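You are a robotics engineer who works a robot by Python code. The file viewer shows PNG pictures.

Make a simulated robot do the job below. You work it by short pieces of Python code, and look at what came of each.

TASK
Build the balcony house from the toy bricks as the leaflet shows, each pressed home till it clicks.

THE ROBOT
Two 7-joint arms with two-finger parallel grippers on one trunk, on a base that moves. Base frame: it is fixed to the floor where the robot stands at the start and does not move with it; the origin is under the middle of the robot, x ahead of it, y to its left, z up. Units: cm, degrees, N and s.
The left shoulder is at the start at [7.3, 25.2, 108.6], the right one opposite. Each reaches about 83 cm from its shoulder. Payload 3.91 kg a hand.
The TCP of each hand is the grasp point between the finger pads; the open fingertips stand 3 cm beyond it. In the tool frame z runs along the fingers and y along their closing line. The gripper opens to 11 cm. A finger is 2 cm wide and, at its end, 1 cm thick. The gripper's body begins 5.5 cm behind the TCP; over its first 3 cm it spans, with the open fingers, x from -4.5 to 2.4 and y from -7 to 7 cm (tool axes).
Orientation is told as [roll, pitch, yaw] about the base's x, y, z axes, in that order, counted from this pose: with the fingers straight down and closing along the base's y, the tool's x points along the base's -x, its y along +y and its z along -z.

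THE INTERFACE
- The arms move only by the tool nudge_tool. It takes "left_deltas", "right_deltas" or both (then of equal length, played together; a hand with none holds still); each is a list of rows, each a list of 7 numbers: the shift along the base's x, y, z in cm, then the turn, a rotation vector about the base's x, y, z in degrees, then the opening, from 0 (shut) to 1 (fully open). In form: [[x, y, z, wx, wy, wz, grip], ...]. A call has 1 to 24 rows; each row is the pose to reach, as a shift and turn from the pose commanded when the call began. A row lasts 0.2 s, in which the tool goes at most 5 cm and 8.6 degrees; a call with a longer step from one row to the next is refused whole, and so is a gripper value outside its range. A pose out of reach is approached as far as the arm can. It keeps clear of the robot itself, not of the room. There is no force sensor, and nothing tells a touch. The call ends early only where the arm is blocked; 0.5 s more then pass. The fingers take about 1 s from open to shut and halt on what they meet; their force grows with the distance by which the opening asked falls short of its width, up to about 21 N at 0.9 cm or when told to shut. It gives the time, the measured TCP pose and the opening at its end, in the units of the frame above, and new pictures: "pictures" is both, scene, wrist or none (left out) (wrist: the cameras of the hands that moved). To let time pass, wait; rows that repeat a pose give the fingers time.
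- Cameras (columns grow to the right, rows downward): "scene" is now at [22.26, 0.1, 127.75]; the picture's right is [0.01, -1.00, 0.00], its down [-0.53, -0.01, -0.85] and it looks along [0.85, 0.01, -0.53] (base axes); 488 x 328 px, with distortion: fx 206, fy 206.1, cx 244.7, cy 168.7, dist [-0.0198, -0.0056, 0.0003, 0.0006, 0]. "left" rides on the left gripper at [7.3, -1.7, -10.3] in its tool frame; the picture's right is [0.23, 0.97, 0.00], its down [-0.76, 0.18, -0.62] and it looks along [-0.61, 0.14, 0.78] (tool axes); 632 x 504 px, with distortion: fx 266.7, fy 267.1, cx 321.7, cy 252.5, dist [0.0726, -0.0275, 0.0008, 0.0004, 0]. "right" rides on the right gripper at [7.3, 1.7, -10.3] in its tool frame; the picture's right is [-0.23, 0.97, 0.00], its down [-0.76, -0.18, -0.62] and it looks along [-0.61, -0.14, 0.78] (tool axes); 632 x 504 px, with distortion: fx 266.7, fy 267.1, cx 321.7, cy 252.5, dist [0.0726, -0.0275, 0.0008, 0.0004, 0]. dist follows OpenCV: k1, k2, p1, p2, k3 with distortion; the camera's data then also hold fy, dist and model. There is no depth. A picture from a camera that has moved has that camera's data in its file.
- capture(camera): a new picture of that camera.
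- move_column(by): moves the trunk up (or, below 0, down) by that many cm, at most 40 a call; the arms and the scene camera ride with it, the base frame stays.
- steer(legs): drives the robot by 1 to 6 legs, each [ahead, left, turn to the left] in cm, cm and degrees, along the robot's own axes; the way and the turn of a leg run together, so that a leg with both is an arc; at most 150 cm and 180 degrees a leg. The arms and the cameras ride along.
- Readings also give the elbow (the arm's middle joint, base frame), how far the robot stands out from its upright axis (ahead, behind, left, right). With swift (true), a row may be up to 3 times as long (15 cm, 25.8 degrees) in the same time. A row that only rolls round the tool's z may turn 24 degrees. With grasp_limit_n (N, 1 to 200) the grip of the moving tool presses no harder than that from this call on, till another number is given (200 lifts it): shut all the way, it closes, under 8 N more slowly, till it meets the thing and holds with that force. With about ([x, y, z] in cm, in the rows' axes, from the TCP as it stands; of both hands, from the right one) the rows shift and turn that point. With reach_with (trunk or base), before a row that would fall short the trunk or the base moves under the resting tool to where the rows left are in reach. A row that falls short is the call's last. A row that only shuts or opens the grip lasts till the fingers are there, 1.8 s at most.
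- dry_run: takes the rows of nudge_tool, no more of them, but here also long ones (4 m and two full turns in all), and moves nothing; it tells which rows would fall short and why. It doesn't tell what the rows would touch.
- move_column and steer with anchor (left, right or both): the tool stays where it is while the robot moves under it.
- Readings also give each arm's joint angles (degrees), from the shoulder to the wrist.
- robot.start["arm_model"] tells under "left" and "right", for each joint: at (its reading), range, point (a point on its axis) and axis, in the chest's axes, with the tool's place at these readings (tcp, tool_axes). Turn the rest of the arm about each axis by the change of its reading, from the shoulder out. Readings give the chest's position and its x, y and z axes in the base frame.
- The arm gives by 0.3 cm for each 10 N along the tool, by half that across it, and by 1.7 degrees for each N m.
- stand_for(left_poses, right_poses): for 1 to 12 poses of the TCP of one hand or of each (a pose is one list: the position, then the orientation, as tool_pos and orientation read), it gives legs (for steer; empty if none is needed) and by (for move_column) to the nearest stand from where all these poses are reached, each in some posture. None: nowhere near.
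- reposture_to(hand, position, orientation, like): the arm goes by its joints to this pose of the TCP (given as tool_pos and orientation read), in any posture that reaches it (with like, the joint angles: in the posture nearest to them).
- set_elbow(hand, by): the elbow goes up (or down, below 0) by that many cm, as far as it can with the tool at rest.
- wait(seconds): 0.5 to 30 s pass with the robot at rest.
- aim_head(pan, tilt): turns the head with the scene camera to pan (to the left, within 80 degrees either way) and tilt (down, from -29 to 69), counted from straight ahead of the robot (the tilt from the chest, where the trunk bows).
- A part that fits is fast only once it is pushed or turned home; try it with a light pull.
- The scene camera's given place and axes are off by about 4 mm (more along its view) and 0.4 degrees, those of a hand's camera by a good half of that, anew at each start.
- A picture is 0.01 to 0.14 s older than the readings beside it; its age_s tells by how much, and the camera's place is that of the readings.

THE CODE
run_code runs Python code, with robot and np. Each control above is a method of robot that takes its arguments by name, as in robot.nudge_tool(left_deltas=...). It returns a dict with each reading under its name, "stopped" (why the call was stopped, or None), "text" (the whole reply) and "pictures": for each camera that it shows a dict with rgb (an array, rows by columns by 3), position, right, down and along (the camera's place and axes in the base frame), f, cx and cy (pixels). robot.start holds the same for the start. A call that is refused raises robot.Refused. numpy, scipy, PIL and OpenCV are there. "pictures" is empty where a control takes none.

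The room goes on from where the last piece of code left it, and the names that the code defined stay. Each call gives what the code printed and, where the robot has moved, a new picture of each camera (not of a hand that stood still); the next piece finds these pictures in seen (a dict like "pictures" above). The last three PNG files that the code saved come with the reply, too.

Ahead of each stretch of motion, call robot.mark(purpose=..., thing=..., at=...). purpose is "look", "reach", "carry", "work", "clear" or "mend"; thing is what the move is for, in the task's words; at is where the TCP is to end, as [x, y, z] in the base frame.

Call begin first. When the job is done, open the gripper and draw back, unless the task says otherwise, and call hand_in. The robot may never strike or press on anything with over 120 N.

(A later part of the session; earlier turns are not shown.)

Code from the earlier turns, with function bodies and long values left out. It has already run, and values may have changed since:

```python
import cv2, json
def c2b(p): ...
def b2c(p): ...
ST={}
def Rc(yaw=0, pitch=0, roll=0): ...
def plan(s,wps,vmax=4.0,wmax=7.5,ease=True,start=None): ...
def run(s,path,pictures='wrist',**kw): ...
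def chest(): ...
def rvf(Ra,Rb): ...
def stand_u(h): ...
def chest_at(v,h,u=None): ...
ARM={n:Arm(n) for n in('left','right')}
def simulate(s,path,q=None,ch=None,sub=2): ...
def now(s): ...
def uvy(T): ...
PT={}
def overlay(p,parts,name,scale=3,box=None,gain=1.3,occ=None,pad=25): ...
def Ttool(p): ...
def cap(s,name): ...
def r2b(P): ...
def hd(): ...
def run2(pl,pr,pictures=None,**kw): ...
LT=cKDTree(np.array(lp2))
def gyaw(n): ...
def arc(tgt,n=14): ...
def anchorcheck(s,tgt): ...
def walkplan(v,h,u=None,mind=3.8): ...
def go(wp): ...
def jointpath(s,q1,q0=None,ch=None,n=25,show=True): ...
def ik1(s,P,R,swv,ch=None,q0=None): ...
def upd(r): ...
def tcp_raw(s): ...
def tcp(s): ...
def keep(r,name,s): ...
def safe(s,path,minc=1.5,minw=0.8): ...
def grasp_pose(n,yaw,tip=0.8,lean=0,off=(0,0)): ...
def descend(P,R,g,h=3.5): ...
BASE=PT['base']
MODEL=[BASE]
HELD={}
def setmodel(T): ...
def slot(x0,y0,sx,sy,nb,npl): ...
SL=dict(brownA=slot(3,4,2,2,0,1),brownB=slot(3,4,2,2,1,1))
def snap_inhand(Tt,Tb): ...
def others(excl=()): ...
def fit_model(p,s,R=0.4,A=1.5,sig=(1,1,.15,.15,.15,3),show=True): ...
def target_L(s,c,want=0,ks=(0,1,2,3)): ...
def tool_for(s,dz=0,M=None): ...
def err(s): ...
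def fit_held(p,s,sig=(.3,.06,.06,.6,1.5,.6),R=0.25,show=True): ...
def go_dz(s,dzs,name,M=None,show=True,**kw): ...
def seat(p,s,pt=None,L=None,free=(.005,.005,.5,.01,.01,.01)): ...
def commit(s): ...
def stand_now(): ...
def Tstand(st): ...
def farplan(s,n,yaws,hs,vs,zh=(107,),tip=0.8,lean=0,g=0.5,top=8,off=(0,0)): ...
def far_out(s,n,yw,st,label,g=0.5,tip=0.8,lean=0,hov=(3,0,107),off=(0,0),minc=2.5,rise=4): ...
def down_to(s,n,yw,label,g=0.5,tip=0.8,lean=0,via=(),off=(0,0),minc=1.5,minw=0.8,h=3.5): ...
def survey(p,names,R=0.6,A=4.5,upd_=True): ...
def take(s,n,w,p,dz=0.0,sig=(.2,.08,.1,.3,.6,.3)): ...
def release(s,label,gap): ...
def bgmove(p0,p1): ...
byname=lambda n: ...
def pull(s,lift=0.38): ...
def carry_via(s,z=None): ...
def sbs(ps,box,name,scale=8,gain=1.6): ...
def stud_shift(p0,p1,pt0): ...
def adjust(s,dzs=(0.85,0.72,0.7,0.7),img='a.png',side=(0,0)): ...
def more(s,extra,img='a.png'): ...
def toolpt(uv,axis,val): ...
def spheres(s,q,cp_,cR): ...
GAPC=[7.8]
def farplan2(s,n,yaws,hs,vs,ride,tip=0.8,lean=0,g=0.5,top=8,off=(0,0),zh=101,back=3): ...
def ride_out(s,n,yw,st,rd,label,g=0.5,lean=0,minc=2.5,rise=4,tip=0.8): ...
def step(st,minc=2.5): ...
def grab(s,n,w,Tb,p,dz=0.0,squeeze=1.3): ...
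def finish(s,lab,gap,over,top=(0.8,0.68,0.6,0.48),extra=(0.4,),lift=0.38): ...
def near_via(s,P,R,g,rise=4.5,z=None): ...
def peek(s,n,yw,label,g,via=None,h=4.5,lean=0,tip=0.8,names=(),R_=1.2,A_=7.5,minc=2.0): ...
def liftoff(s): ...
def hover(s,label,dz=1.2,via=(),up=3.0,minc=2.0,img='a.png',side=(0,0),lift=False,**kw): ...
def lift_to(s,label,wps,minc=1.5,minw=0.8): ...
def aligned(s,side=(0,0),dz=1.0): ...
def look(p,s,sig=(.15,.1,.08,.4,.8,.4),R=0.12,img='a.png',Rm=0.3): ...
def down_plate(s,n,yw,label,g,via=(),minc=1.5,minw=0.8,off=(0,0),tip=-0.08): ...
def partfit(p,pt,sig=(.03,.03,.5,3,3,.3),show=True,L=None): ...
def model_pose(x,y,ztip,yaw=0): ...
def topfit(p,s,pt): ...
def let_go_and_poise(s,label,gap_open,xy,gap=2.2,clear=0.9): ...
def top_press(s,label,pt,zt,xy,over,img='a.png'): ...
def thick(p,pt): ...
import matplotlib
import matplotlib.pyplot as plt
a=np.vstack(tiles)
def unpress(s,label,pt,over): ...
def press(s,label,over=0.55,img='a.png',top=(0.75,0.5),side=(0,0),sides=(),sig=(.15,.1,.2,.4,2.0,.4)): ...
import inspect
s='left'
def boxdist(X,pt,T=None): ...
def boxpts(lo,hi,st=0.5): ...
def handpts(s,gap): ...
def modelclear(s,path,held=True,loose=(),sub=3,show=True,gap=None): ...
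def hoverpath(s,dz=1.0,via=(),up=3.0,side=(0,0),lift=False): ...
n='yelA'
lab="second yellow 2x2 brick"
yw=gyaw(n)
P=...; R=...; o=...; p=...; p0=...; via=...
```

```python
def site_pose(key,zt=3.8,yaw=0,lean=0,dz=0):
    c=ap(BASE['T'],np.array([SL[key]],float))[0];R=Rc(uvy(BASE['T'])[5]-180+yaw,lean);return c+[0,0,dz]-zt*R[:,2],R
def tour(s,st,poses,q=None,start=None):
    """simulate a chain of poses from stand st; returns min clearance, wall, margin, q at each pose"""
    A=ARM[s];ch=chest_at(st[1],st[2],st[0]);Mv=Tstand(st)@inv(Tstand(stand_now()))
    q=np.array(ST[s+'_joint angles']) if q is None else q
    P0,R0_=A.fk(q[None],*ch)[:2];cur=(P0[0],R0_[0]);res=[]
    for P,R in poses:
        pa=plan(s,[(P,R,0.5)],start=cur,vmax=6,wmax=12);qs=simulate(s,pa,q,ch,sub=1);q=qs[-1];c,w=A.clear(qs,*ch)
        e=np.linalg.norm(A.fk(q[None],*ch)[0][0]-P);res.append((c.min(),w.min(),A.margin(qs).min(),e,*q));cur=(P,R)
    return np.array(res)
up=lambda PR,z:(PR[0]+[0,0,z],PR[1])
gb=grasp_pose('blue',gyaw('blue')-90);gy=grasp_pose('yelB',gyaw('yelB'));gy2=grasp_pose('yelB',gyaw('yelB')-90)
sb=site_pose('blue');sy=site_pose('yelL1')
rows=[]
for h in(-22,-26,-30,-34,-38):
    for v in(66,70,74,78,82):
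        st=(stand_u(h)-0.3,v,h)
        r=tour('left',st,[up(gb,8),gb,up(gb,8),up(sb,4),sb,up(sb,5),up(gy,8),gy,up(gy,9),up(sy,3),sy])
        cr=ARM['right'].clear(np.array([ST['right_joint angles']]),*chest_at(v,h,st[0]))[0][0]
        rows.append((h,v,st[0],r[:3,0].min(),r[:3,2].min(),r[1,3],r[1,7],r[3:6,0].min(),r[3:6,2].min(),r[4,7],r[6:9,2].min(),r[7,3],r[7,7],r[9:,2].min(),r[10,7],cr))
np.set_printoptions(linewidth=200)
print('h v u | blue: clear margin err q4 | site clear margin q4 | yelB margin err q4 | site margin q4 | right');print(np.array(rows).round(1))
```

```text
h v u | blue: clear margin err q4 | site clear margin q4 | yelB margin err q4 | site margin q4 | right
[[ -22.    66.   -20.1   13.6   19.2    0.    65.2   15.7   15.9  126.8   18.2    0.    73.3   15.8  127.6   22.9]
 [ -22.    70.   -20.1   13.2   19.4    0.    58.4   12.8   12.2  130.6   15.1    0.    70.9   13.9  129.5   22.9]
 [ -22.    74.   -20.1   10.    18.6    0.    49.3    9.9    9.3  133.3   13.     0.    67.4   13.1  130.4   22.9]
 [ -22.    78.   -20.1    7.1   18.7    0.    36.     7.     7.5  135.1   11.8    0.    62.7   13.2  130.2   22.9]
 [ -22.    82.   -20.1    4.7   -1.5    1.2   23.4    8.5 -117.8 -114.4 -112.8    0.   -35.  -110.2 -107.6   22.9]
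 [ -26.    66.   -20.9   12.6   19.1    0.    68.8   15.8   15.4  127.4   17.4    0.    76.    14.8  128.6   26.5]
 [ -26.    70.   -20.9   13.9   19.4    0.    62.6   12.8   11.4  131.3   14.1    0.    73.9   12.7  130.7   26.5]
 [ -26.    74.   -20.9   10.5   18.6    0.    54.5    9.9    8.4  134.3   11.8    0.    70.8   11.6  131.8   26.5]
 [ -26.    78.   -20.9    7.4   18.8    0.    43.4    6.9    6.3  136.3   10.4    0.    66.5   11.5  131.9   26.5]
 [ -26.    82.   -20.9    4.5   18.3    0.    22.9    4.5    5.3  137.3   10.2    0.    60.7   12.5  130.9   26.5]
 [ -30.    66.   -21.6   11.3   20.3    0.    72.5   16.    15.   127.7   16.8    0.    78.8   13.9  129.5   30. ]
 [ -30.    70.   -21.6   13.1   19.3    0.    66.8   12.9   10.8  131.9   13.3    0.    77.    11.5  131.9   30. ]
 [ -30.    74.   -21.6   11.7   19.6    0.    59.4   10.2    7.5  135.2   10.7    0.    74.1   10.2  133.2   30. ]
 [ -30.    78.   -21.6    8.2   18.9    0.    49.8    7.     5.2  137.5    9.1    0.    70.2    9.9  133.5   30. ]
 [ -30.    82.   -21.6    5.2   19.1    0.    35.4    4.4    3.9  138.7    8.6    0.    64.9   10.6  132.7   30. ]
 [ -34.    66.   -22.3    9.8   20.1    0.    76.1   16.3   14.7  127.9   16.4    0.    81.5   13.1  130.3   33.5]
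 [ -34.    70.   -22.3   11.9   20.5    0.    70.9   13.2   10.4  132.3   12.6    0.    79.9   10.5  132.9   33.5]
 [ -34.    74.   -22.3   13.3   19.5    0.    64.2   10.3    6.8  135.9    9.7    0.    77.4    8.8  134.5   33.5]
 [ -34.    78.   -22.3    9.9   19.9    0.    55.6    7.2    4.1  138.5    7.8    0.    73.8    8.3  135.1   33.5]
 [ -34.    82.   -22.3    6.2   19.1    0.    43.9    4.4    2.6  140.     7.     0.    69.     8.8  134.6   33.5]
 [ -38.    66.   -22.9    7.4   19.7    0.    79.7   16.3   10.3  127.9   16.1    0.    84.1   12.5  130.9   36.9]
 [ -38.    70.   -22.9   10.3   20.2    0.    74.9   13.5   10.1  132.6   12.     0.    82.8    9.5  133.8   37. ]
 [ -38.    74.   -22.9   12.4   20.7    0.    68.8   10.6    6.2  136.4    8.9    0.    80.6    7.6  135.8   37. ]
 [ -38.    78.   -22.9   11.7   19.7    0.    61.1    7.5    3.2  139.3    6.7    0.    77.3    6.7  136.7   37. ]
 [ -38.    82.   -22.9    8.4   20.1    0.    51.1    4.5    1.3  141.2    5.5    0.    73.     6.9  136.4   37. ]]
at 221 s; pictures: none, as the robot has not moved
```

```python
n='blue';lab="blue 1x6 brick";yw=gyaw(n)-90;st=(-20.4,68,-22)
P,R=grasp_pose(n,yw,0.8);Mv=Tstand(stand_now())@inv(Tstand(st));p0=tcp(s)[0];rd=(36,72,104)
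pa=plan(s,[(p0+[0,0,3.6],None,None),(ap(Mv,c2b(rd)[None])[0],Mv[:3,:3]@R,0.4)])
o=modelclear(s,pa);print(b2c(pa[-1][0]))
if o[:,0].min()>0.8 and safe(s,pa,2.5):
    robot.mark(purpose="reach",thing=lab,at=list(map(float,P)))
    run(s,pa,pictures=None);now(s)
    if step(st):
        now(s);p=cap(s,'ride_blue');survey(p,['blue','red','yelB'],R=1.0);overlay(p,[PT[k] for k in('blue',)],'a.png',4,None,1.5,pad=60)
```

```text
model clearance fingers [ 1.   1.5  2.2  2.3  2.4  2.5  4.5  8.3 11.6] 
  body 7.6 held 
[ 32.19  86.38 104.  ]
rows 9 leaflet 12.9 (row 5) wall 22.8 margin [ 75.  66.  57.  13.  77.  26. 102.] end q [ 95.  43. -89.  90.  87. -89.  11.] swivel 91
t 223.6 left tcp [ 32.04  86.32 104.18] rpy [  0.1   0.4 -50.1] gap 4.43 q [ 96.2  42.8 -89.9  89.7  88.1 -88.8  11.3] swivel 90 leaflet 15.8 wall 22.8
  walk left leaflet 14.4 wall 19.2 legs 5.2 tcp end [ 35.85  72.39 104.28]
  walk right leaflet 20.6 wall 61.3 legs 5.2 tcp end [ -6.57  17.2  126.  ]
t 225.4 stand [-20.37  67.34] -22.1
t 225.4 left tcp [ 35.86  72.08 104.31] rpy [  0.1   0.4 -57.7] gap 4.43 q [ 96.1  42.8 -89.9  89.7  88.1 -88.7  11.4] swivel 90 leaflet 14.2 wall 19.1
  seen blue [ 0.16  0.01 -0.07] good 0.84
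  seen red [ 0.03  0.2  -0.03] good 0.90
  seen yelB [0.19 0.11 0.33] good 0.92
at 225 s; pictures: scene, right, left, a.png
```

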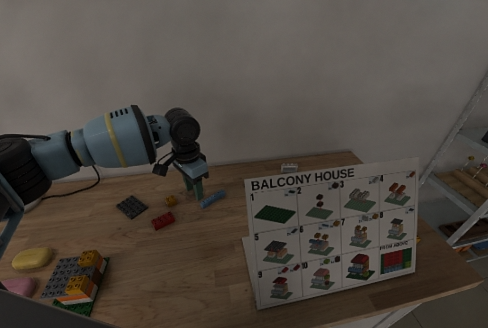

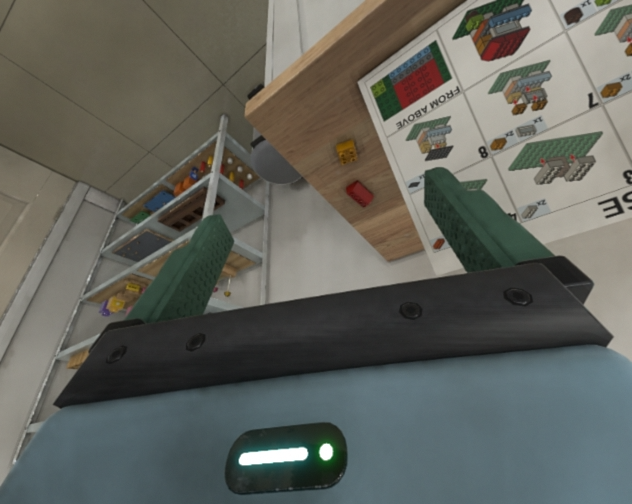

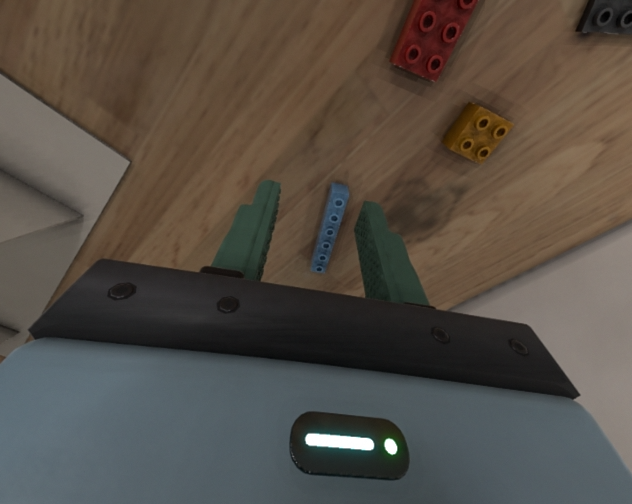

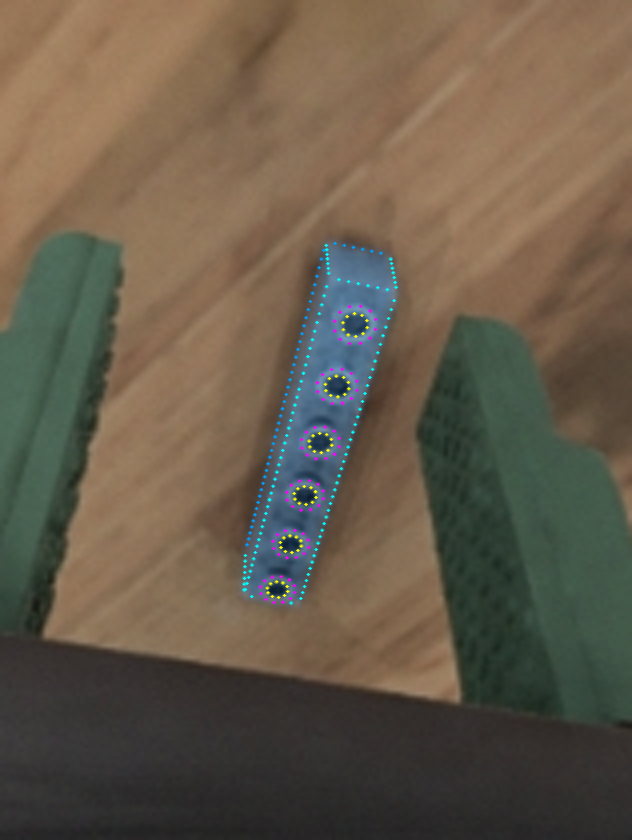

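```python
yw=gyaw(n)-90
p=down_to(s,n,yw,lab,0.33,0.78,h=3.8)
if p is not None and p['good']>0.6 and abs((inv(Ttool(p))@p['Tb'])[:2,3]).max()<0.3:
    pg=take(s,n,1.57,p);HELD[s]['L']=target_L(s,SL['blue'],0,ks=(1,3))
    overlay(pg,[HELD[s]['pt']],'a.png',4,None,1.5,pad=50)
    print(uvy(T4(*tool_for(s)[::-1])))
```

```text
rows 5 leaflet 14.1 (row 4) wall 13.1 margin [ 74.  50.  55.  59.  76.  27. 163.] end q [ 88.  27. -92.  61.  85. -79.  -1.] swivel 89
t 226.7 left tcp [42.01 67.14 94.61] rpy [ -0.2   0.  -57.6] gap 3.7 q [ 88.1  27.2 -91.9  61.1  85.  -79.5  -1. ] swivel 89 leaflet 14.1 wall 13.1
 pre blue [41.99 67.03 90.98 32.31] was [41.96 67.09 32.32] good 0.86 in tool [-0.    0.04  3.68]
 gap 1.46
 held blue shift [-0.02  0.01 -0.   -0.   -0.05 -0.04] sd [0.03 0.02 0.06 0.28 0.46 0.22] good 0.84 rms 0.39 in tool [0.01 0.01 3.68]
[ 19.2  105.55  99.78 180.    -0.03 179.05]
at 228 s; pictures: scene, left, a.png
```

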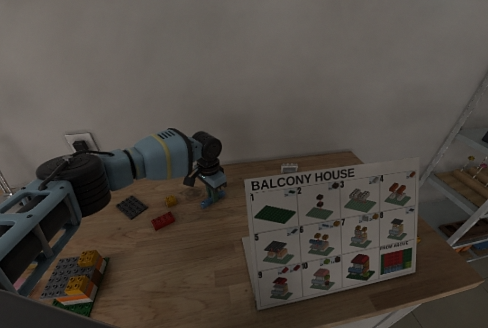

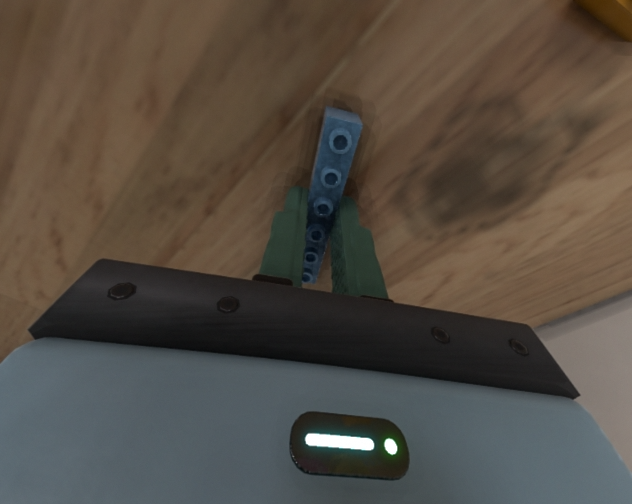

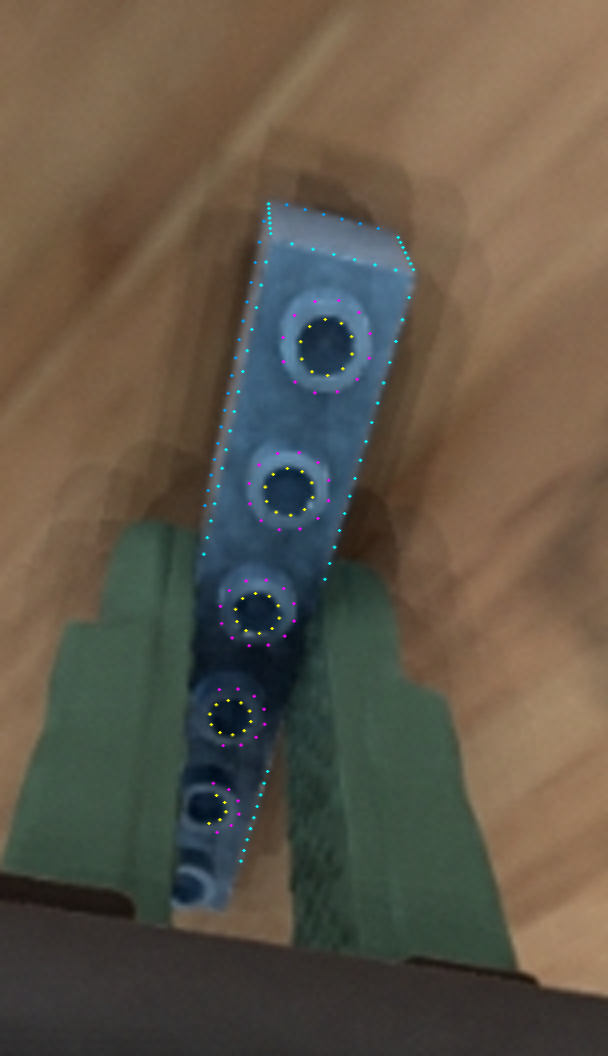

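```python
p0,R0_=tcp(s);P,R=tool_for(s,1.0)
via=[(p0+[0,0,3.5],None,None),(np.r_[(p0+(P-p0)*0.55)[:2],104.5],cv2.Rodrigues(rvf(R0_,R)*0.7)[0]@R0_,None)]
o=modelclear(s,hoverpath(s,1.0,via,3.0,lift=True),loose=('red','yelB'))
if o[:,2].min()>0.4 and o[:,0].min()>0.6: p=hover(s,lab,1.0,via,3.0,lift=True,sig=(.1,.1,.3,.5,1.5,.5));print(aligned(s))
```

```text
model clearance fingers [10.1 10.1 10.2 10.1  8.9  7.6  7.   7.3  7.7  8.   6.   3.4  2.9  2.8  2.7  3.8  3.   1.6  1.3  1.2  1.2] 
  body 7.8 held [8.5 8.5 8.5 8.5 6.7 6.  6.1 6.6 7.1 7.4 4.4 2.4 2.2 2.1 2.3 3.6 2.4 1.  0.7 0.6 0.6]
rows 21 leaflet 14.1 (row 0) wall 13.1 margin [ 75.  37.  51.  15.  76.  27. 125.] end q [ 92. 109. -96. 129.  84. -79.  41.] swivel 82
t 232.6 left tcp [ 19.34 105.53 100.68] rpy [ 0.4 -0.1 -0.8] gap 1.46 q [ 89.8 108.7 -93.9 128.6  84.  -78.4  41.8] swivel 81 leaflet 17.6 wall 37.1
 held blue shift [-0.   -0.02 -0.   -0.03  0.01 -0.12] sd [0.03 0.02 0.06 0.41 0.62 0.24] good 0.85 rms 0.35 in tool [ 0.02 -0.    3.68]
 model [ 17.54 101.63  90.91  -0.    -0.06 179.04] n 1300 good 0.88 rms 0.41
 err [-0.04  0.05  0.99 -0.35  0.1   0.03]
True
at 233 s; pictures: scene, left, a.png
```

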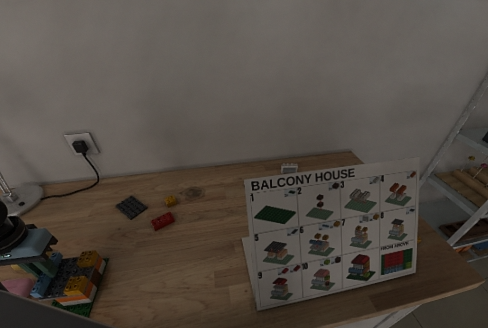

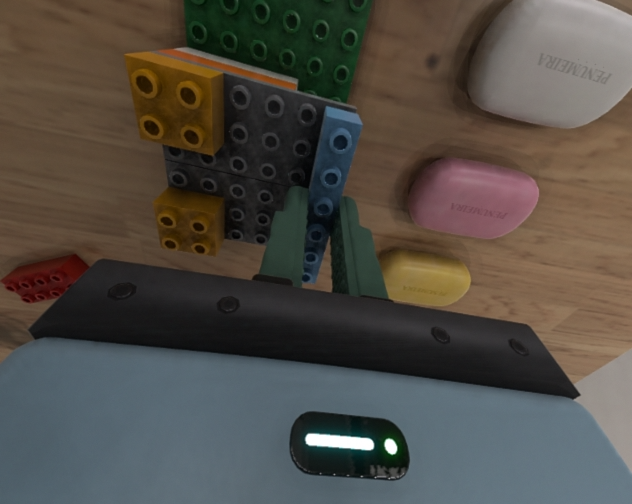

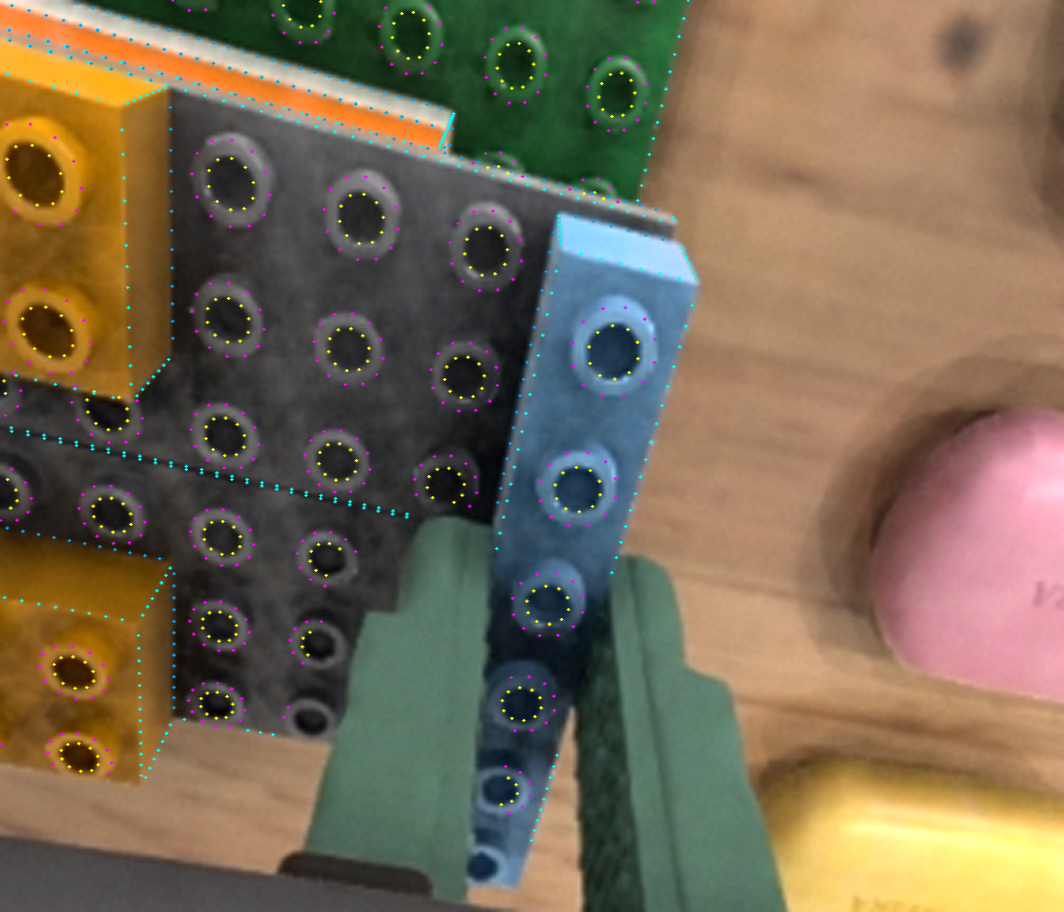

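```python
ok=press(s,lab,over=0.85,top=(0.72,0.58,0.46));h=HELD[s];print(ok,h['slip'],h['seat'])
for nm in('grayA','grayB'): partfit(h['p'],[m for m in MODEL if m['name']==nm][0])
```

```text
t 234.4 left tcp [ 19.23 105.56  99.69] rpy [-0.18 -0.19 -0.78] gap 1.46 q [ 88.7 108.6 -95.3 127.8  83.3 -75.8  41.2] swivel 79 leaflet 17.7 wall 37.3
 held blue shift [ 0.    0.    0.   -0.03  0.05 -0.01] sd [0.03 0.02 0.06 0.35 0.64 0.22] good 0.82 rms 0.35 in tool [ 0.01 -0.    3.68]
 model [ 17.55 101.58  90.93   0.02  -0.06 179.27] n 1195 good 0.88 rms 0.41
 err [-0.02  0.01 -0.03  0.22  0.22 -0.22]
 seat z -0.016 good 0.81
True 0.0014623491498468866 -0.015533391121473056
 part grayA offset [ 0.    0.   -0.   -0.15  0.04 -0.02] sd [0.05 0.64 0.84] n 230 good 0.70
 part grayB offset [-0.01  0.01 -0.03  0.37 -0.33 -0.05] sd [0.04 0.64 0.68] n 412 good 0.73
at 234 s; pictures: scene, left, a.png
```

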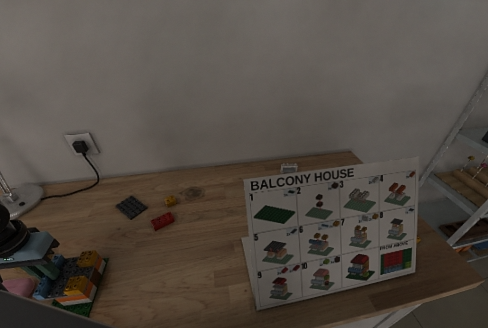

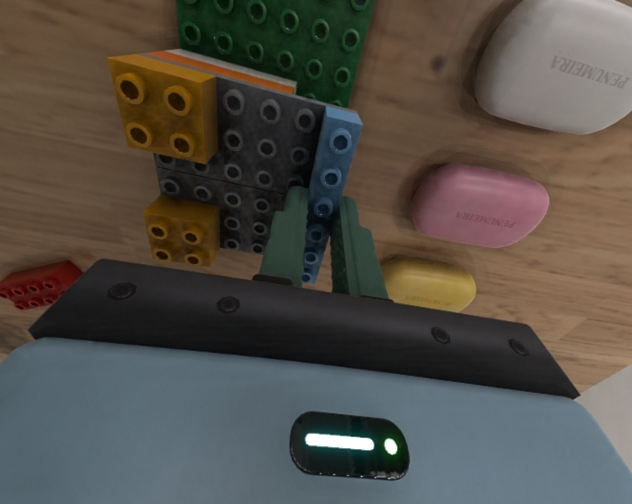

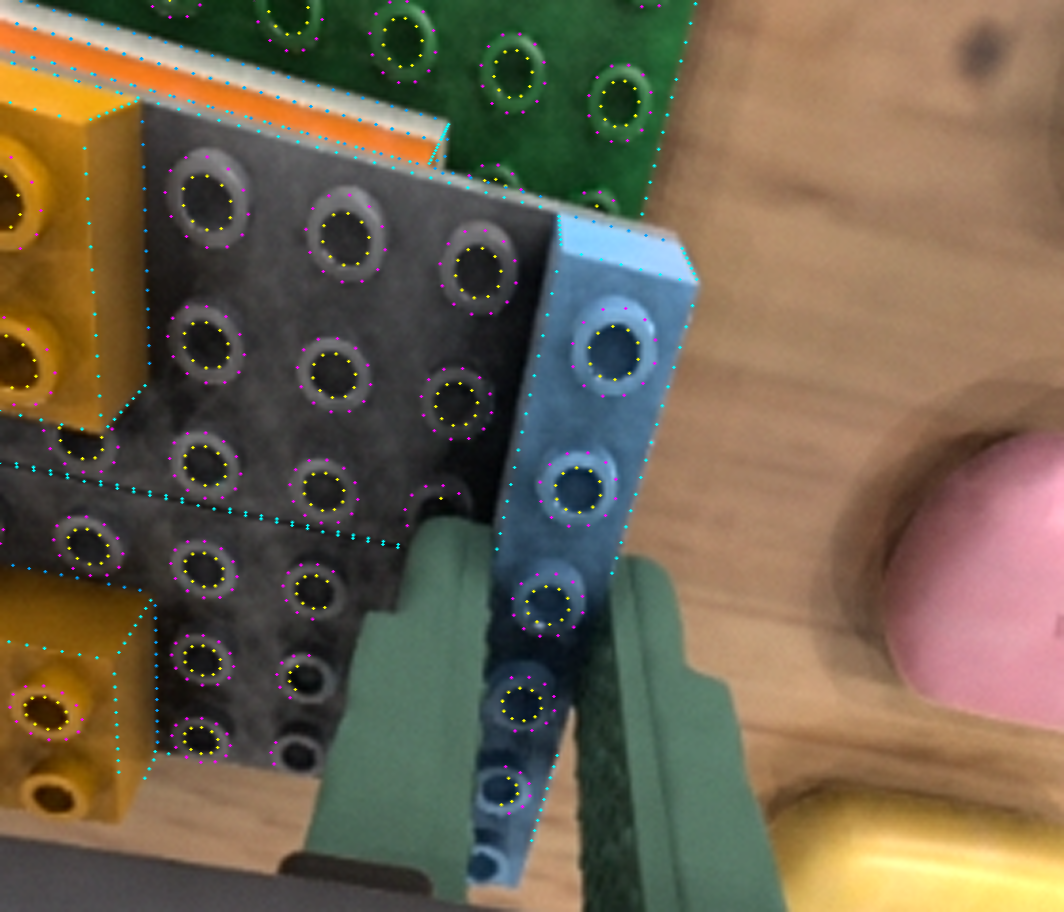

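```python
if pull(s,0.35): release(s,lab,3.6);now(s)
else: print('pull not ok')
```

```text
pull: hand rose 0.43, model shift in camera [ 0.01 -0.   -0.02 -0.07 -0.18 -0.07] good 0.88; seat z -0.026 good 0.84
 background says the hand rose 0.40
t 236.1 left tcp [ 19.15 105.56  99.78] rpy [ 0.1  0.1 -0.8] gap 3.53 q [ 90.7 108.8 -96.7 128.2  82.9 -76.9  41.5] swivel 80 leaflet 17.6 wall 37.3
at 236 s; pictures: scene, left
```

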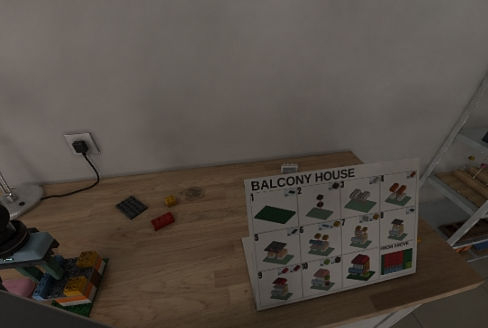

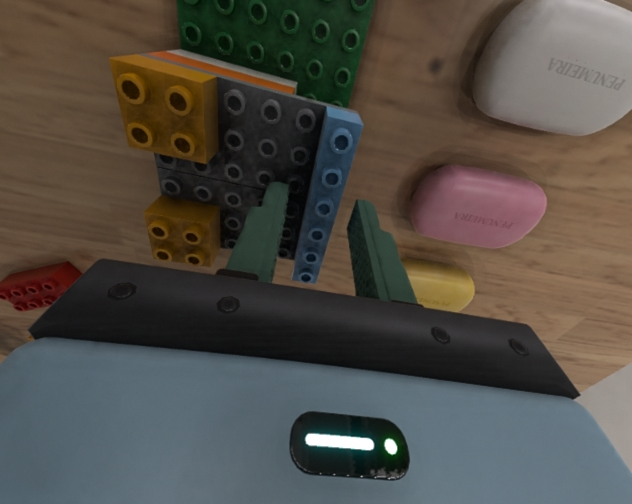

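```python
n='yelB';lab="third yellow 2x2 brick";yw=gyaw(n)
P,R=grasp_pose(n,yw,0.55);p0,R0_=tcp(s)
via=[(p0+[0,0,3.4],None,None),(np.r_[(p0+(P-p0)*0.45)[:2],104.0],cv2.Rodrigues(rvf(R0_,R)*0.5)[0]@R0_,0.5)]
o=modelclear(s,plan(s,via+descend(P,R,0.5,4.0)),loose=('red','dark'))
if o[:,0].min()>0.7:
  p=down_to(s,n,yw,lab,0.5,0.55,via=via,h=4.0)
  if p is not None and p['good']>0.6 and abs((inv(Ttool(p))@p['Tb'])[:2,3]).max()<0.3:
    survey(p,['red','dark'])
    pg=take(s,n,3.17,p);HELD[s]['L']=target_L(s,SL['yelL1'],0)
    p0,R0_=tcp(s);P,R=tool_for(s,1.0);via=[(p0+[0,0,4],None,None),(np.r_[(p0+(P-p0)*0.6)[:2],104.6],cv2.Rodrigues(rvf(R0_,R)*0.7)[0]@R0_,None)]
    o=modelclear(s,hoverpath(s,1.0,via,2.0,lift=True),loose=('red','dark'))
    if o[:,2].min()>0.4 and o[:,0].min()>0.6: p=hover(s,lab,1.0,via,2.0,lift=True);print(aligned(s))
```

```text
model clearance fingers [0.9 1.3 2.3 2.5 3.5 5.6 7.1 6.4 5.9 5.5 3.4 2.7] 
  body 7.3 held 
rows 12 leaflet 14.5 (row 5) wall 12.2 margin [ 75.  37.  54.  15.  76.  28. 102.] end q [ 87.  47. -91.  71.  85. -78.  70.] swivel 86
t 239.1 left tcp [43.7  81.71 94.74] rpy [-0.3 -0.2 22.2] gap 5.45 q [ 87.1  46.8 -90.7  71.6  85.  -78.1  69.7] swivel 87 leaflet 22.9 wall 12.2
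 pre yelB [43.6  81.62 90.99 22.55] was [43.64 81.67 22.42] good 0.86 in tool [0.14 0.07 3.72]
  seen red [-0.02 -0.03  0.31] good 0.67
 gap 3.06
 held yelB shift [ 0.03  0.01  0.02 -0.    0.02  0.01] sd [0.04 0.02 0.07 0.29 0.53 0.28] good 0.85 rms 0.42 in tool [0.11 0.01 3.7 ]
 model clearance fingers [3.9 4.  4.5 4.9 5.9 6.5 7.3 7.9 5.3 3.5 3.2 3.3 2.1 1.7 1.4 1.3 1.3] 
  body 7.6 held [3.8 3.8 3.8 4.  4.9 5.7 6.6 7.3 4.8 2.6 2.5 2.6 1.4 1.  0.7 0.6 0.6]
rows 17 leaflet 14.5 (row 7) wall 12.1 margin [ 75.  51.  56.  15.  76.  27. 102.] end q [ 93.  96. -91. 129.  86. -84.  54.] swivel 86
t 243.8 left tcp [ 22.11  98.32 102.42] rpy [ 0.   0.1 -1. ] gap 3.06 q [ 89.   95.8 -88.8 128.5  85.5 -82.8  54.1] swivel 85 leaflet 18.1 wall 34.1
 held yelB shift [ 0.01  0.01  0.    0.    0.   -0.  ] sd [0.04 0.02 0.08 0.29 0.51 0.28] good 0.86 rms 0.36 in tool [0.11 0.01 3.69]
 model [ 17.42 101.62  90.99   0.01  -0.04 179.24] n 1540 good 0.86 rms 0.42
 err [ 0.23  0.1   0.77  0.02 -0.29 -0.25]
True
at 244 s; pictures: scene, left, a.png
```

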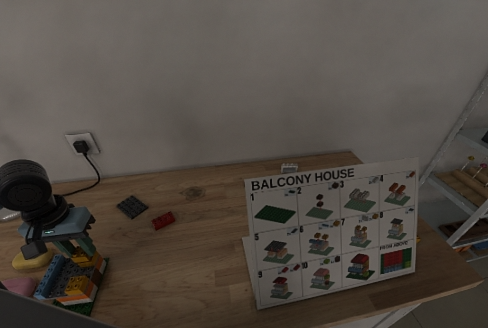

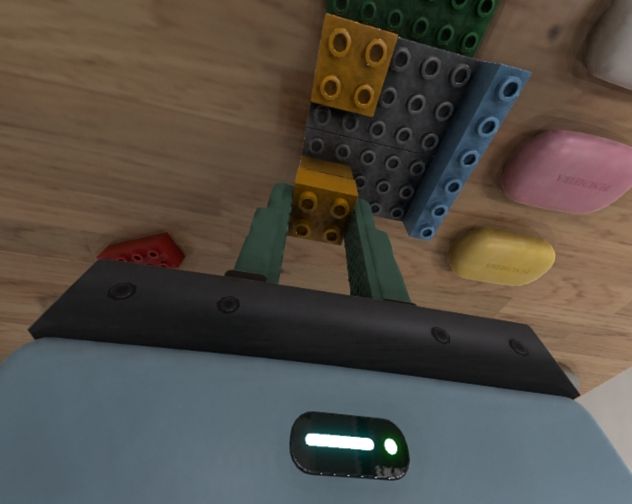

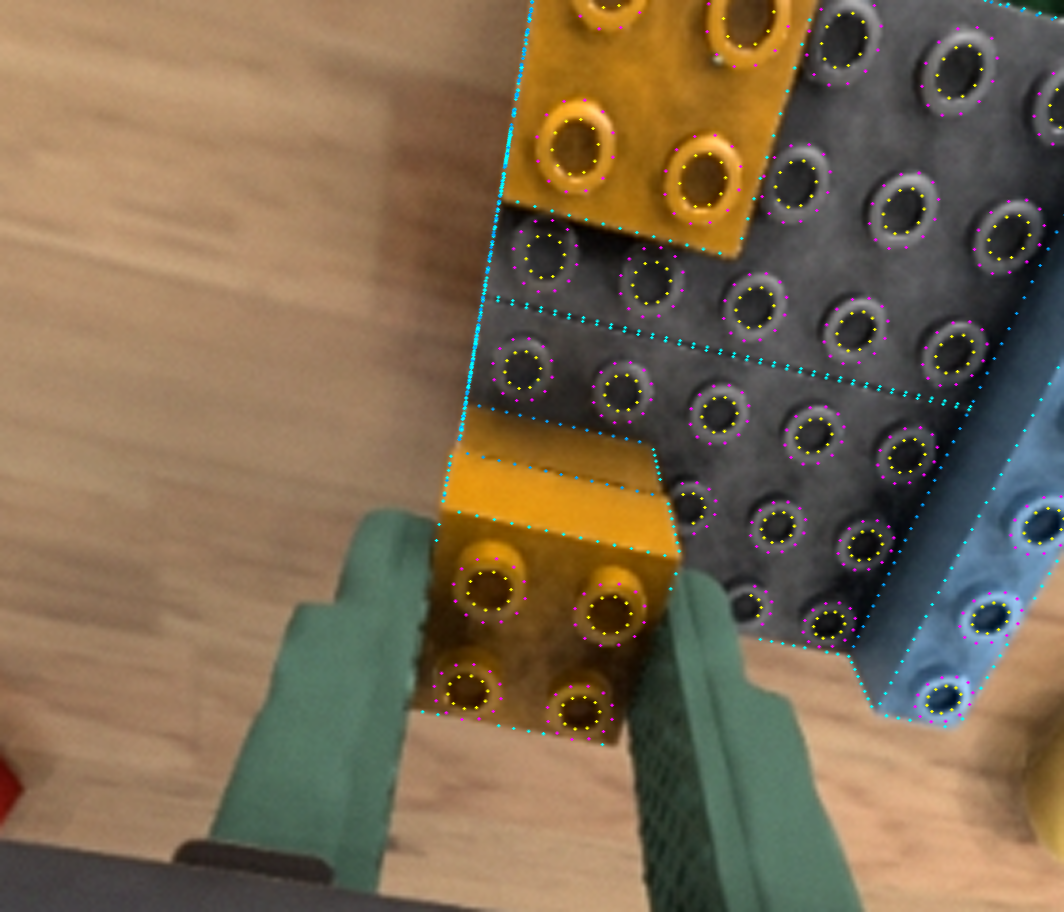

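```python
ok=finish(s,lab,5.5,0.7,top=(0.75,0.7,0.6,0.48))
```

```text
t 245.9 left tcp [ 22.22  98.29 101.63] rpy [-0.16 -0.5  -0.6 ] gap 3.06 q [ 87.7  95.6 -89.4 127.8  84.2 -80.9  54.3] swivel 84 leaflet 18.0 wall 34.0
 held yelB shift [-0.02 -0.    0.01  0.01  0.49 -0.01] sd [0.05 0.02 0.08 0.37 1.02 0.35] good 0.79 rms 0.36 in tool [0.14 0.01 3.68]
 model [ 17.32 101.57  90.99   0.04  -0.03 179.16] n 1445 good 0.89 rms 0.38
 err [-0.04  0.   -0.08  0.12 -0.2   0.24]
 seat z -0.010 good 0.77
 slip 0.01
 pull: hand rose 0.44, model shift in camera [-0.03  0.04 -0.05  0.27  0.27  0.11] good 0.87; seat z 0.001 good 0.64
 background says the hand rose 0.45
t 247.8 left tcp [ 22.34  98.41 101.71] rpy [-0.1 -0.1 -0.6] gap 5.46 q [ 87.7  95.4 -88.8 127.7  84.8 -81.5  54.4] swivel 84 leaflet 17.9 wall 33.8
at 248 s; pictures: scene, left, a.png
```

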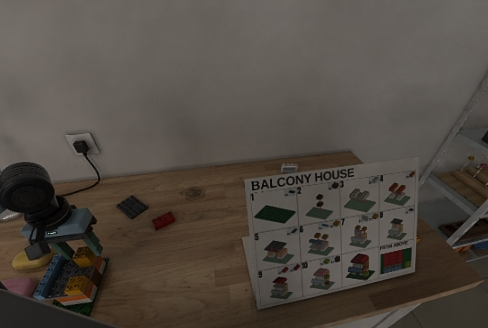

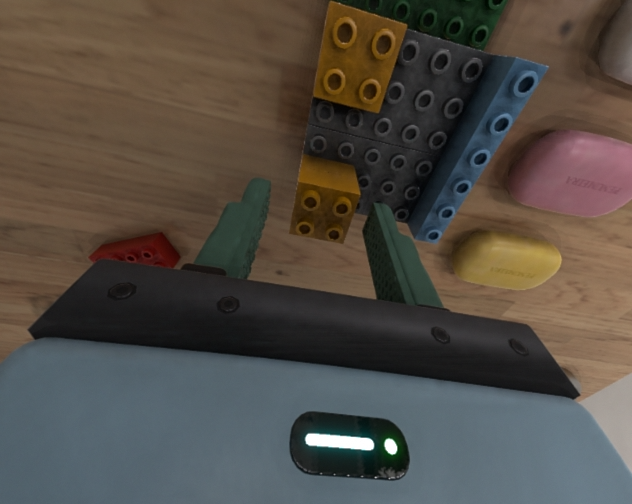

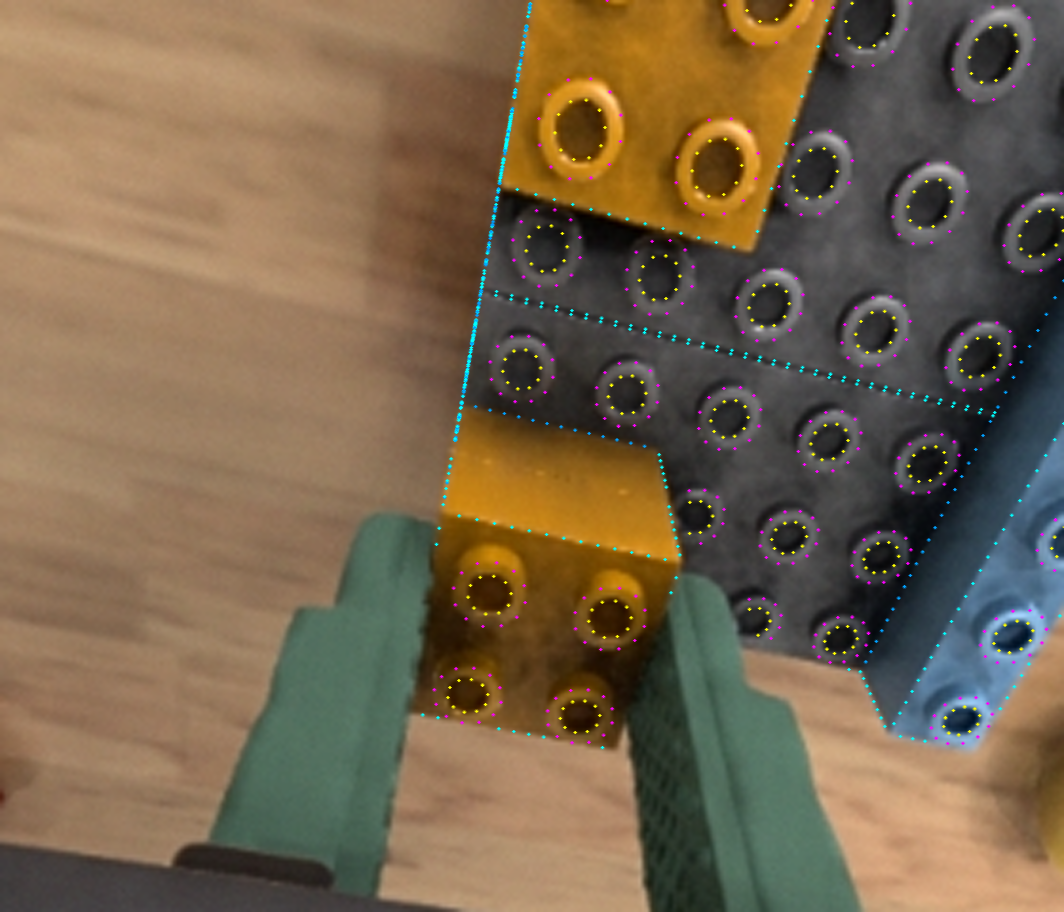

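```python
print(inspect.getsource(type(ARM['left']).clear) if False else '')
ch=chest();print('shoulder',b2c(ch[0]+ch[1]@ARM['left'].P[1]),b2c(ch[0]+ch[1]@ARM['right'].P[1]))
print('GAPC',GAPC, 'limits',getattr(ARM['right'],'lo',None),getattr(ARM['right'],'hi',None))
LP=b2c(LT.data) if True else None
L_=LP[LP[:,1]<80];print(L_.min(0),L_.max(0),len(L_))
import matplotlib
matplotlib.use('Agg');import matplotlib.pyplot as plt
f,a=plt.subplots(1,2,figsize=(12,5));a[0].scatter(L_[:,0],L_[:,2],s=1);a[0].set_aspect('equal');a[1].scatter(-L_[:,1],L_[:,0],s=1);a[1].set_aspect('equal')
for k in('yelD','slopeA','slopeB','window','round'): e=uvy(PT[k]['T']);a[1].plot(-e[1],e[0],'ro')
plt.savefig('l.png')
```

```text
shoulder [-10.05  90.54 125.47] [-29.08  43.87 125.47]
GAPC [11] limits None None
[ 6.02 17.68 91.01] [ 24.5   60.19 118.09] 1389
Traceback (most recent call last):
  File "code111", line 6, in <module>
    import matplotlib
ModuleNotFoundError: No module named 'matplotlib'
at 248 s; pictures: none, as the robot has not moved
```

```python
def ikscan(s,P,R,hs,vs,sws=(50,65,80,95),du=0.3):
    A=ARM[s];rows=[(h,v,sw) for h in hs for v in vs for sw in sws];chs=[chest_at(v,h,stand_u(h)-du) for h,v,sw in rows]
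    cp_=np.array([c[0] for c in chs]);cR=np.array([c[1] for c in chs]);N=len(rows)
    q,ok=A.ik(np.tile(P,(N,1)),np.tile(R,(N,1,1)),np.array([r[2] for r in rows],float),cp_,cR,iters=25)
    ok&=(A.margin(q).min(1)>3)&(q[:,3]>25)
    c,w=A.clear(q,cp_,cR);return np.c_[np.array(rows,float),c,w,q][ok]
def grid(o,hs,vs,col=3):
    print('     '+' '.join('%5d'%v for v in vs))
    for h in hs:
        print('%4d '%h+' '.join(('%5.1f'%o[(o[:,0]==h)&(o[:,1]==v),col].max() if ((o[:,0]==h)&(o[:,1]==v)).any() else '    .') for v in vs))
GAPC[0]=6
hs=list(range(-70,31,10));vs=list(range(12,67,6))
for yw,ln in((-15,0),(75,0),(75,15),(-15,15)):
    P,R=grasp_pose('yelD',yw,0.6,ln);print('yelD right',yw,ln);grid(ikscan('right',P,R,hs,vs,sws=(80,90)),hs,vs)
hs=list(range(-80,-29,5))
for yw,ln in((-100.4,0),(-100.4,15),(-100.4,-15),(79.6,0)):
    P,R=grasp_pose('window',yw,2.6,ln);print('window left',yw,ln);grid(ikscan('left',P,R,hs,vs,sws=(80,90)),hs,vs)
```

```text
yelD right -15 0
        12    18    24    30    36    42    48    54    60    66
 -70     .     .     .     .     .     .     .     .     .     .
 -60     .     .     .     .     .     .     .     .     .     .
 -50     .     .     .     .   1.6   1.6   1.4     .     .     .
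 -40     .     .   1.6   1.6   1.6   1.6   1.6   1.5     .     .
 -30   1.6   1.6   1.6   1.6   1.6   1.6   1.6   1.6   1.5     .
 -20   1.6   1.6   1.6   1.6   1.6   1.6   1.6   1.6   1.6   1.5
 -10   1.6   1.6   1.6   1.6   1.6   1.6   1.6   1.6   1.6   1.6
   0   1.6   1.6   1.6   1.6   1.6   1.6   1.6   1.6   1.6   1.6
  10   1.6   1.6   1.6   1.6   1.6   1.6   1.6   1.6   1.6   1.6
  20   1.6   1.6   1.6   1.6   1.6   1.6   1.6   1.6   1.6   1.6
  30   1.6   1.6   1.6     .     .   1.6   1.6   1.6   1.6   1.5
yelD right 75 0
        12    18    24    30    36    42    48    54    60    66
 -70     .     .     .     .     .     .     .     .     .     .
 -60     .     .     .     .     .     .     .     .     .     .
 -50     .     .     .     .   1.3   1.3   1.3     .     .     .
 -40     .     .   1.3   1.3   1.3   1.3   1.3   1.3   1.3     .
 -30   1.3   1.3   1.3   1.3   1.3   1.3   1.3   1.3   1.3   1.3
 -20     .     .     .   1.3   1.3   1.3   1.3   1.3   1.3   1.3
 -10     .     .     .     .   1.3   1.3   1.3   1.3   1.3   1.3
   0   1.3   1.3   1.3     .     .   1.3   1.3   1.3   1.3   1.3
  10   1.3   1.3   1.3     .     .   1.3   1.3   1.3   1.3   1.3
  20   1.3   1.3   1.3   1.3     .   1.3   1.3   1.3   1.3   1.3
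  30   1.3   1.3   1.3     .     .   1.3   1.3   1.3   1.3   1.3
yelD right 75 15
        12    18    24    30    36    42    48    54    60    66
 -70     .     .     .     .     .     .     .     .     .     .
 -60     .     .     .     .     .     .     .     .     .     .
 -50     .     .   3.6   3.6   3.6   3.6   3.6     .     .     .
 -40   3.6   3.6   3.6   3.6   3.6   3.6   3.6   3.6     .     .
 -30   3.6   3.6   3.6   3.6   3.6   3.6   3.6   3.6   3.6   3.6
 -20     .     .   3.6   3.6   3.6   3.6   3.6   3.6   3.6   3.6
 -10   3.6     .     .   3.6   3.6   3.6   3.6   3.6   3.6   3.6
   0   3.6   3.6   3.6     .   3.6   3.6   3.6   3.6   3.6   3.6
  10   3.6   3.6   3.6     .   3.6   3.6   3.6   3.6   3.6   3.6
  20   3.6   3.6   3.6     .   3.6   3.6   3.6   3.6   3.6   3.6
  30   3.6     .     .     .     .   3.6   3.6   3.6   3.6   3.6
yelD right -15 15
        12    18    24    30    36    42    48    54    60    66
 -70     .     .     .     .     .     .     .     .     .     .
 -60     .     .     .     .   1.0   1.0   1.0     .     .     .
 -50     .     .   1.0   1.0   1.0   1.0   1.0   1.0     .     .
 -40     .   1.0   1.0   1.0   1.0   1.0   1.0   1.0   1.0     .
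 -30   1.0   1.0   1.0   1.0   1.0   1.0   1.0   1.0   1.0   1.0
 -20   1.0   1.0   1.0   1.0   1.0   1.0   1.0   1.0   1.0   1.0
 -10   1.0   1.0   1.0   1.0   1.0   1.0   1.0   1.0   1.0   1.0
   0   1.0   1.0   1.0   1.0   1.0   1.0   1.0     .   1.0   1.0
  10   1.0   1.0   1.0   1.0     .   1.0   1.0   1.0   1.0   1.0
  20   1.0   1.0     .     .     .     .     .   1.0   1.0   1.0
  30   1.0     .     .     .     .     .     .   1.0   1.0     .
window left -100.4 0
        12    18    24    30    36    42    48    54    60    66
 -80  -0.9  -0.6  -0.3  -0.1   0.1   0.1   0.2  -1.4   0.0  -0.2
 -75  -1.0  -0.6  -0.3  -0.1   0.1   0.0  -1.8  -0.1  -0.4  -1.2
 -70  -1.0  -0.6  -0.4  -0.2   0.1  -0.1  -0.2  -0.4  -0.8     .
 -65  -1.0  -0.6  -0.4  -0.3  -0.0  -0.2  -0.3  -0.6     .     .
 -60  -1.0  -0.7  -0.5  -0.4  -0.3  -0.2  -0.5  -1.4     .     .
 -55  -1.1     .  -0.5  -0.6  -0.6  -0.7  -1.2     .     .     .
 -50  -3.3  -0.9  -0.6  -0.8  -0.9  -1.2  -1.8     .     .     .
 -45  -1.3  -1.1  -0.7  -0.9  -1.1  -1.5     .     .     .     .
 -40  -1.5  -1.3  -1.1  -1.0  -1.3     .     .     .     .     .
 -35  -1.6  -1.6  -1.5  -1.7  -2.4     .     .     .     .     .
 -30  -1.7  -1.8  -1.9  -2.3     .     .     .     .     .     .
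window left -100.4 15
        12    18    24    30    36    42    48    54    60    66
 -80  -1.7  -1.2  -0.7  -0.5  -0.1  -0.1  -0.0   0.2   0.0   2.2
 -75  -1.6  -1.2  -0.6  -0.5  -0.2  -0.1  -0.2  -1.4   1.0   1.9
 -70  -1.6  -1.2  -0.6  -0.6  -0.3  -0.1  -0.3   0.0   0.9   0.0
 -65  -1.6  -1.2  -0.7  -0.7     .  -0.2  -0.4  -0.0   0.0     .
 -60  -1.6  -1.3  -0.7     .  -0.6  -0.5  -0.4  -0.5     .     .
 -55  -1.7     .     .  -0.8  -0.9  -0.8  -1.0  -1.7     .     .
 -50     .  -1.5  -1.1  -0.9  -1.1  -1.2  -1.6     .     .     .
 -45  -1.9  -1.6  -1.3  -1.0  -1.2  -1.5     .     .     .     .
 -40  -2.0  -1.8  -1.6  -1.4  -1.3  -2.0     .     .     .     .
 -35  -2.2  -2.0  -1.9  -1.9  -2.2     .     .     .     .     .
 -30  -2.3  -2.2  -2.2  -2.4     .     .     .     .     .     .
window left -100.4 -15
        12    18    24    30    36    42    48    54    60    66
 -80  -0.9  -0.4  -0.3  -0.0  -0.1  -0.0  -1.7  -0.2  -0.7     .
 -75  -0.9  -0.5  -0.4  -0.1  -0.2  -2.0  -0.3  -0.6  -1.2     .
 -70  -0.9  -0.5  -0.5  -0.1  -2.0  -0.4  -0.6  -0.9     .     .
 -65  -0.9  -0.6  -0.5  -0.3  -0.3  -0.5  -0.7  -1.7     .     .
 -60  -1.0  -0.6  -0.7  -0.5  -0.4  -0.6  -1.4     .     .     .
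 -55  -3.5  -0.6  -0.8  -0.8  -0.9  -1.3     .     .     .     .
 -50  -1.2  -0.8  -0.9  -1.0  -1.3  -1.8     .     .     .     .
 -45  -1.3  -1.0  -1.0  -1.2  -1.5     .     .     .     .     .
 -40  -1.5  -1.4  -1.2  -1.3  -2.4     .     .     .     .     .
 -35  -1.7  -1.7  -1.7  -2.2     .     .     .     .     .     .
 -30  -1.9  -2.0  -2.2     .     .     .     .     .     .     .
window left 79.6 0
        12    18    24    30    36    42    48    54    60    66
 -80  -0.9  -0.6  -0.3  -0.1   0.1   0.1   0.2     .   0.0  -0.2
 -75  -1.0  -0.6  -0.3  -0.1   0.1   0.0     .  -0.1  -0.4  -1.2
 -70  -1.0  -0.6  -0.4  -0.2   0.1  -0.1  -0.2  -0.4  -0.8     .
 -65  -1.0  -0.6  -0.4  -0.3  -0.0  -0.2  -0.3  -0.6     .     .
 -60  -1.0  -0.7  -0.5  -0.4  -0.3  -0.2  -0.5  -1.4     .     .
 -55  -1.1     .  -0.5  -0.6  -0.6  -0.7  -1.2     .     .     .
 -50  -1.2  -0.9  -0.6  -0.8  -0.9  -1.2  -1.8     .     .     .
 -45  -1.3  -1.1  -0.7  -0.9  -1.1  -1.5     .     .     .     .
 -40  -1.5  -1.3  -1.1  -1.0  -1.3     .     .     .     .     .
 -35  -1.6  -1.6  -1.5  -1.7  -2.4     .     .     .     .     .
 -30  -1.7  -1.8  -1.9  -2.3     .     .     .     .     .     .
at 248 s; pictures: none, as the robot has not moved
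```

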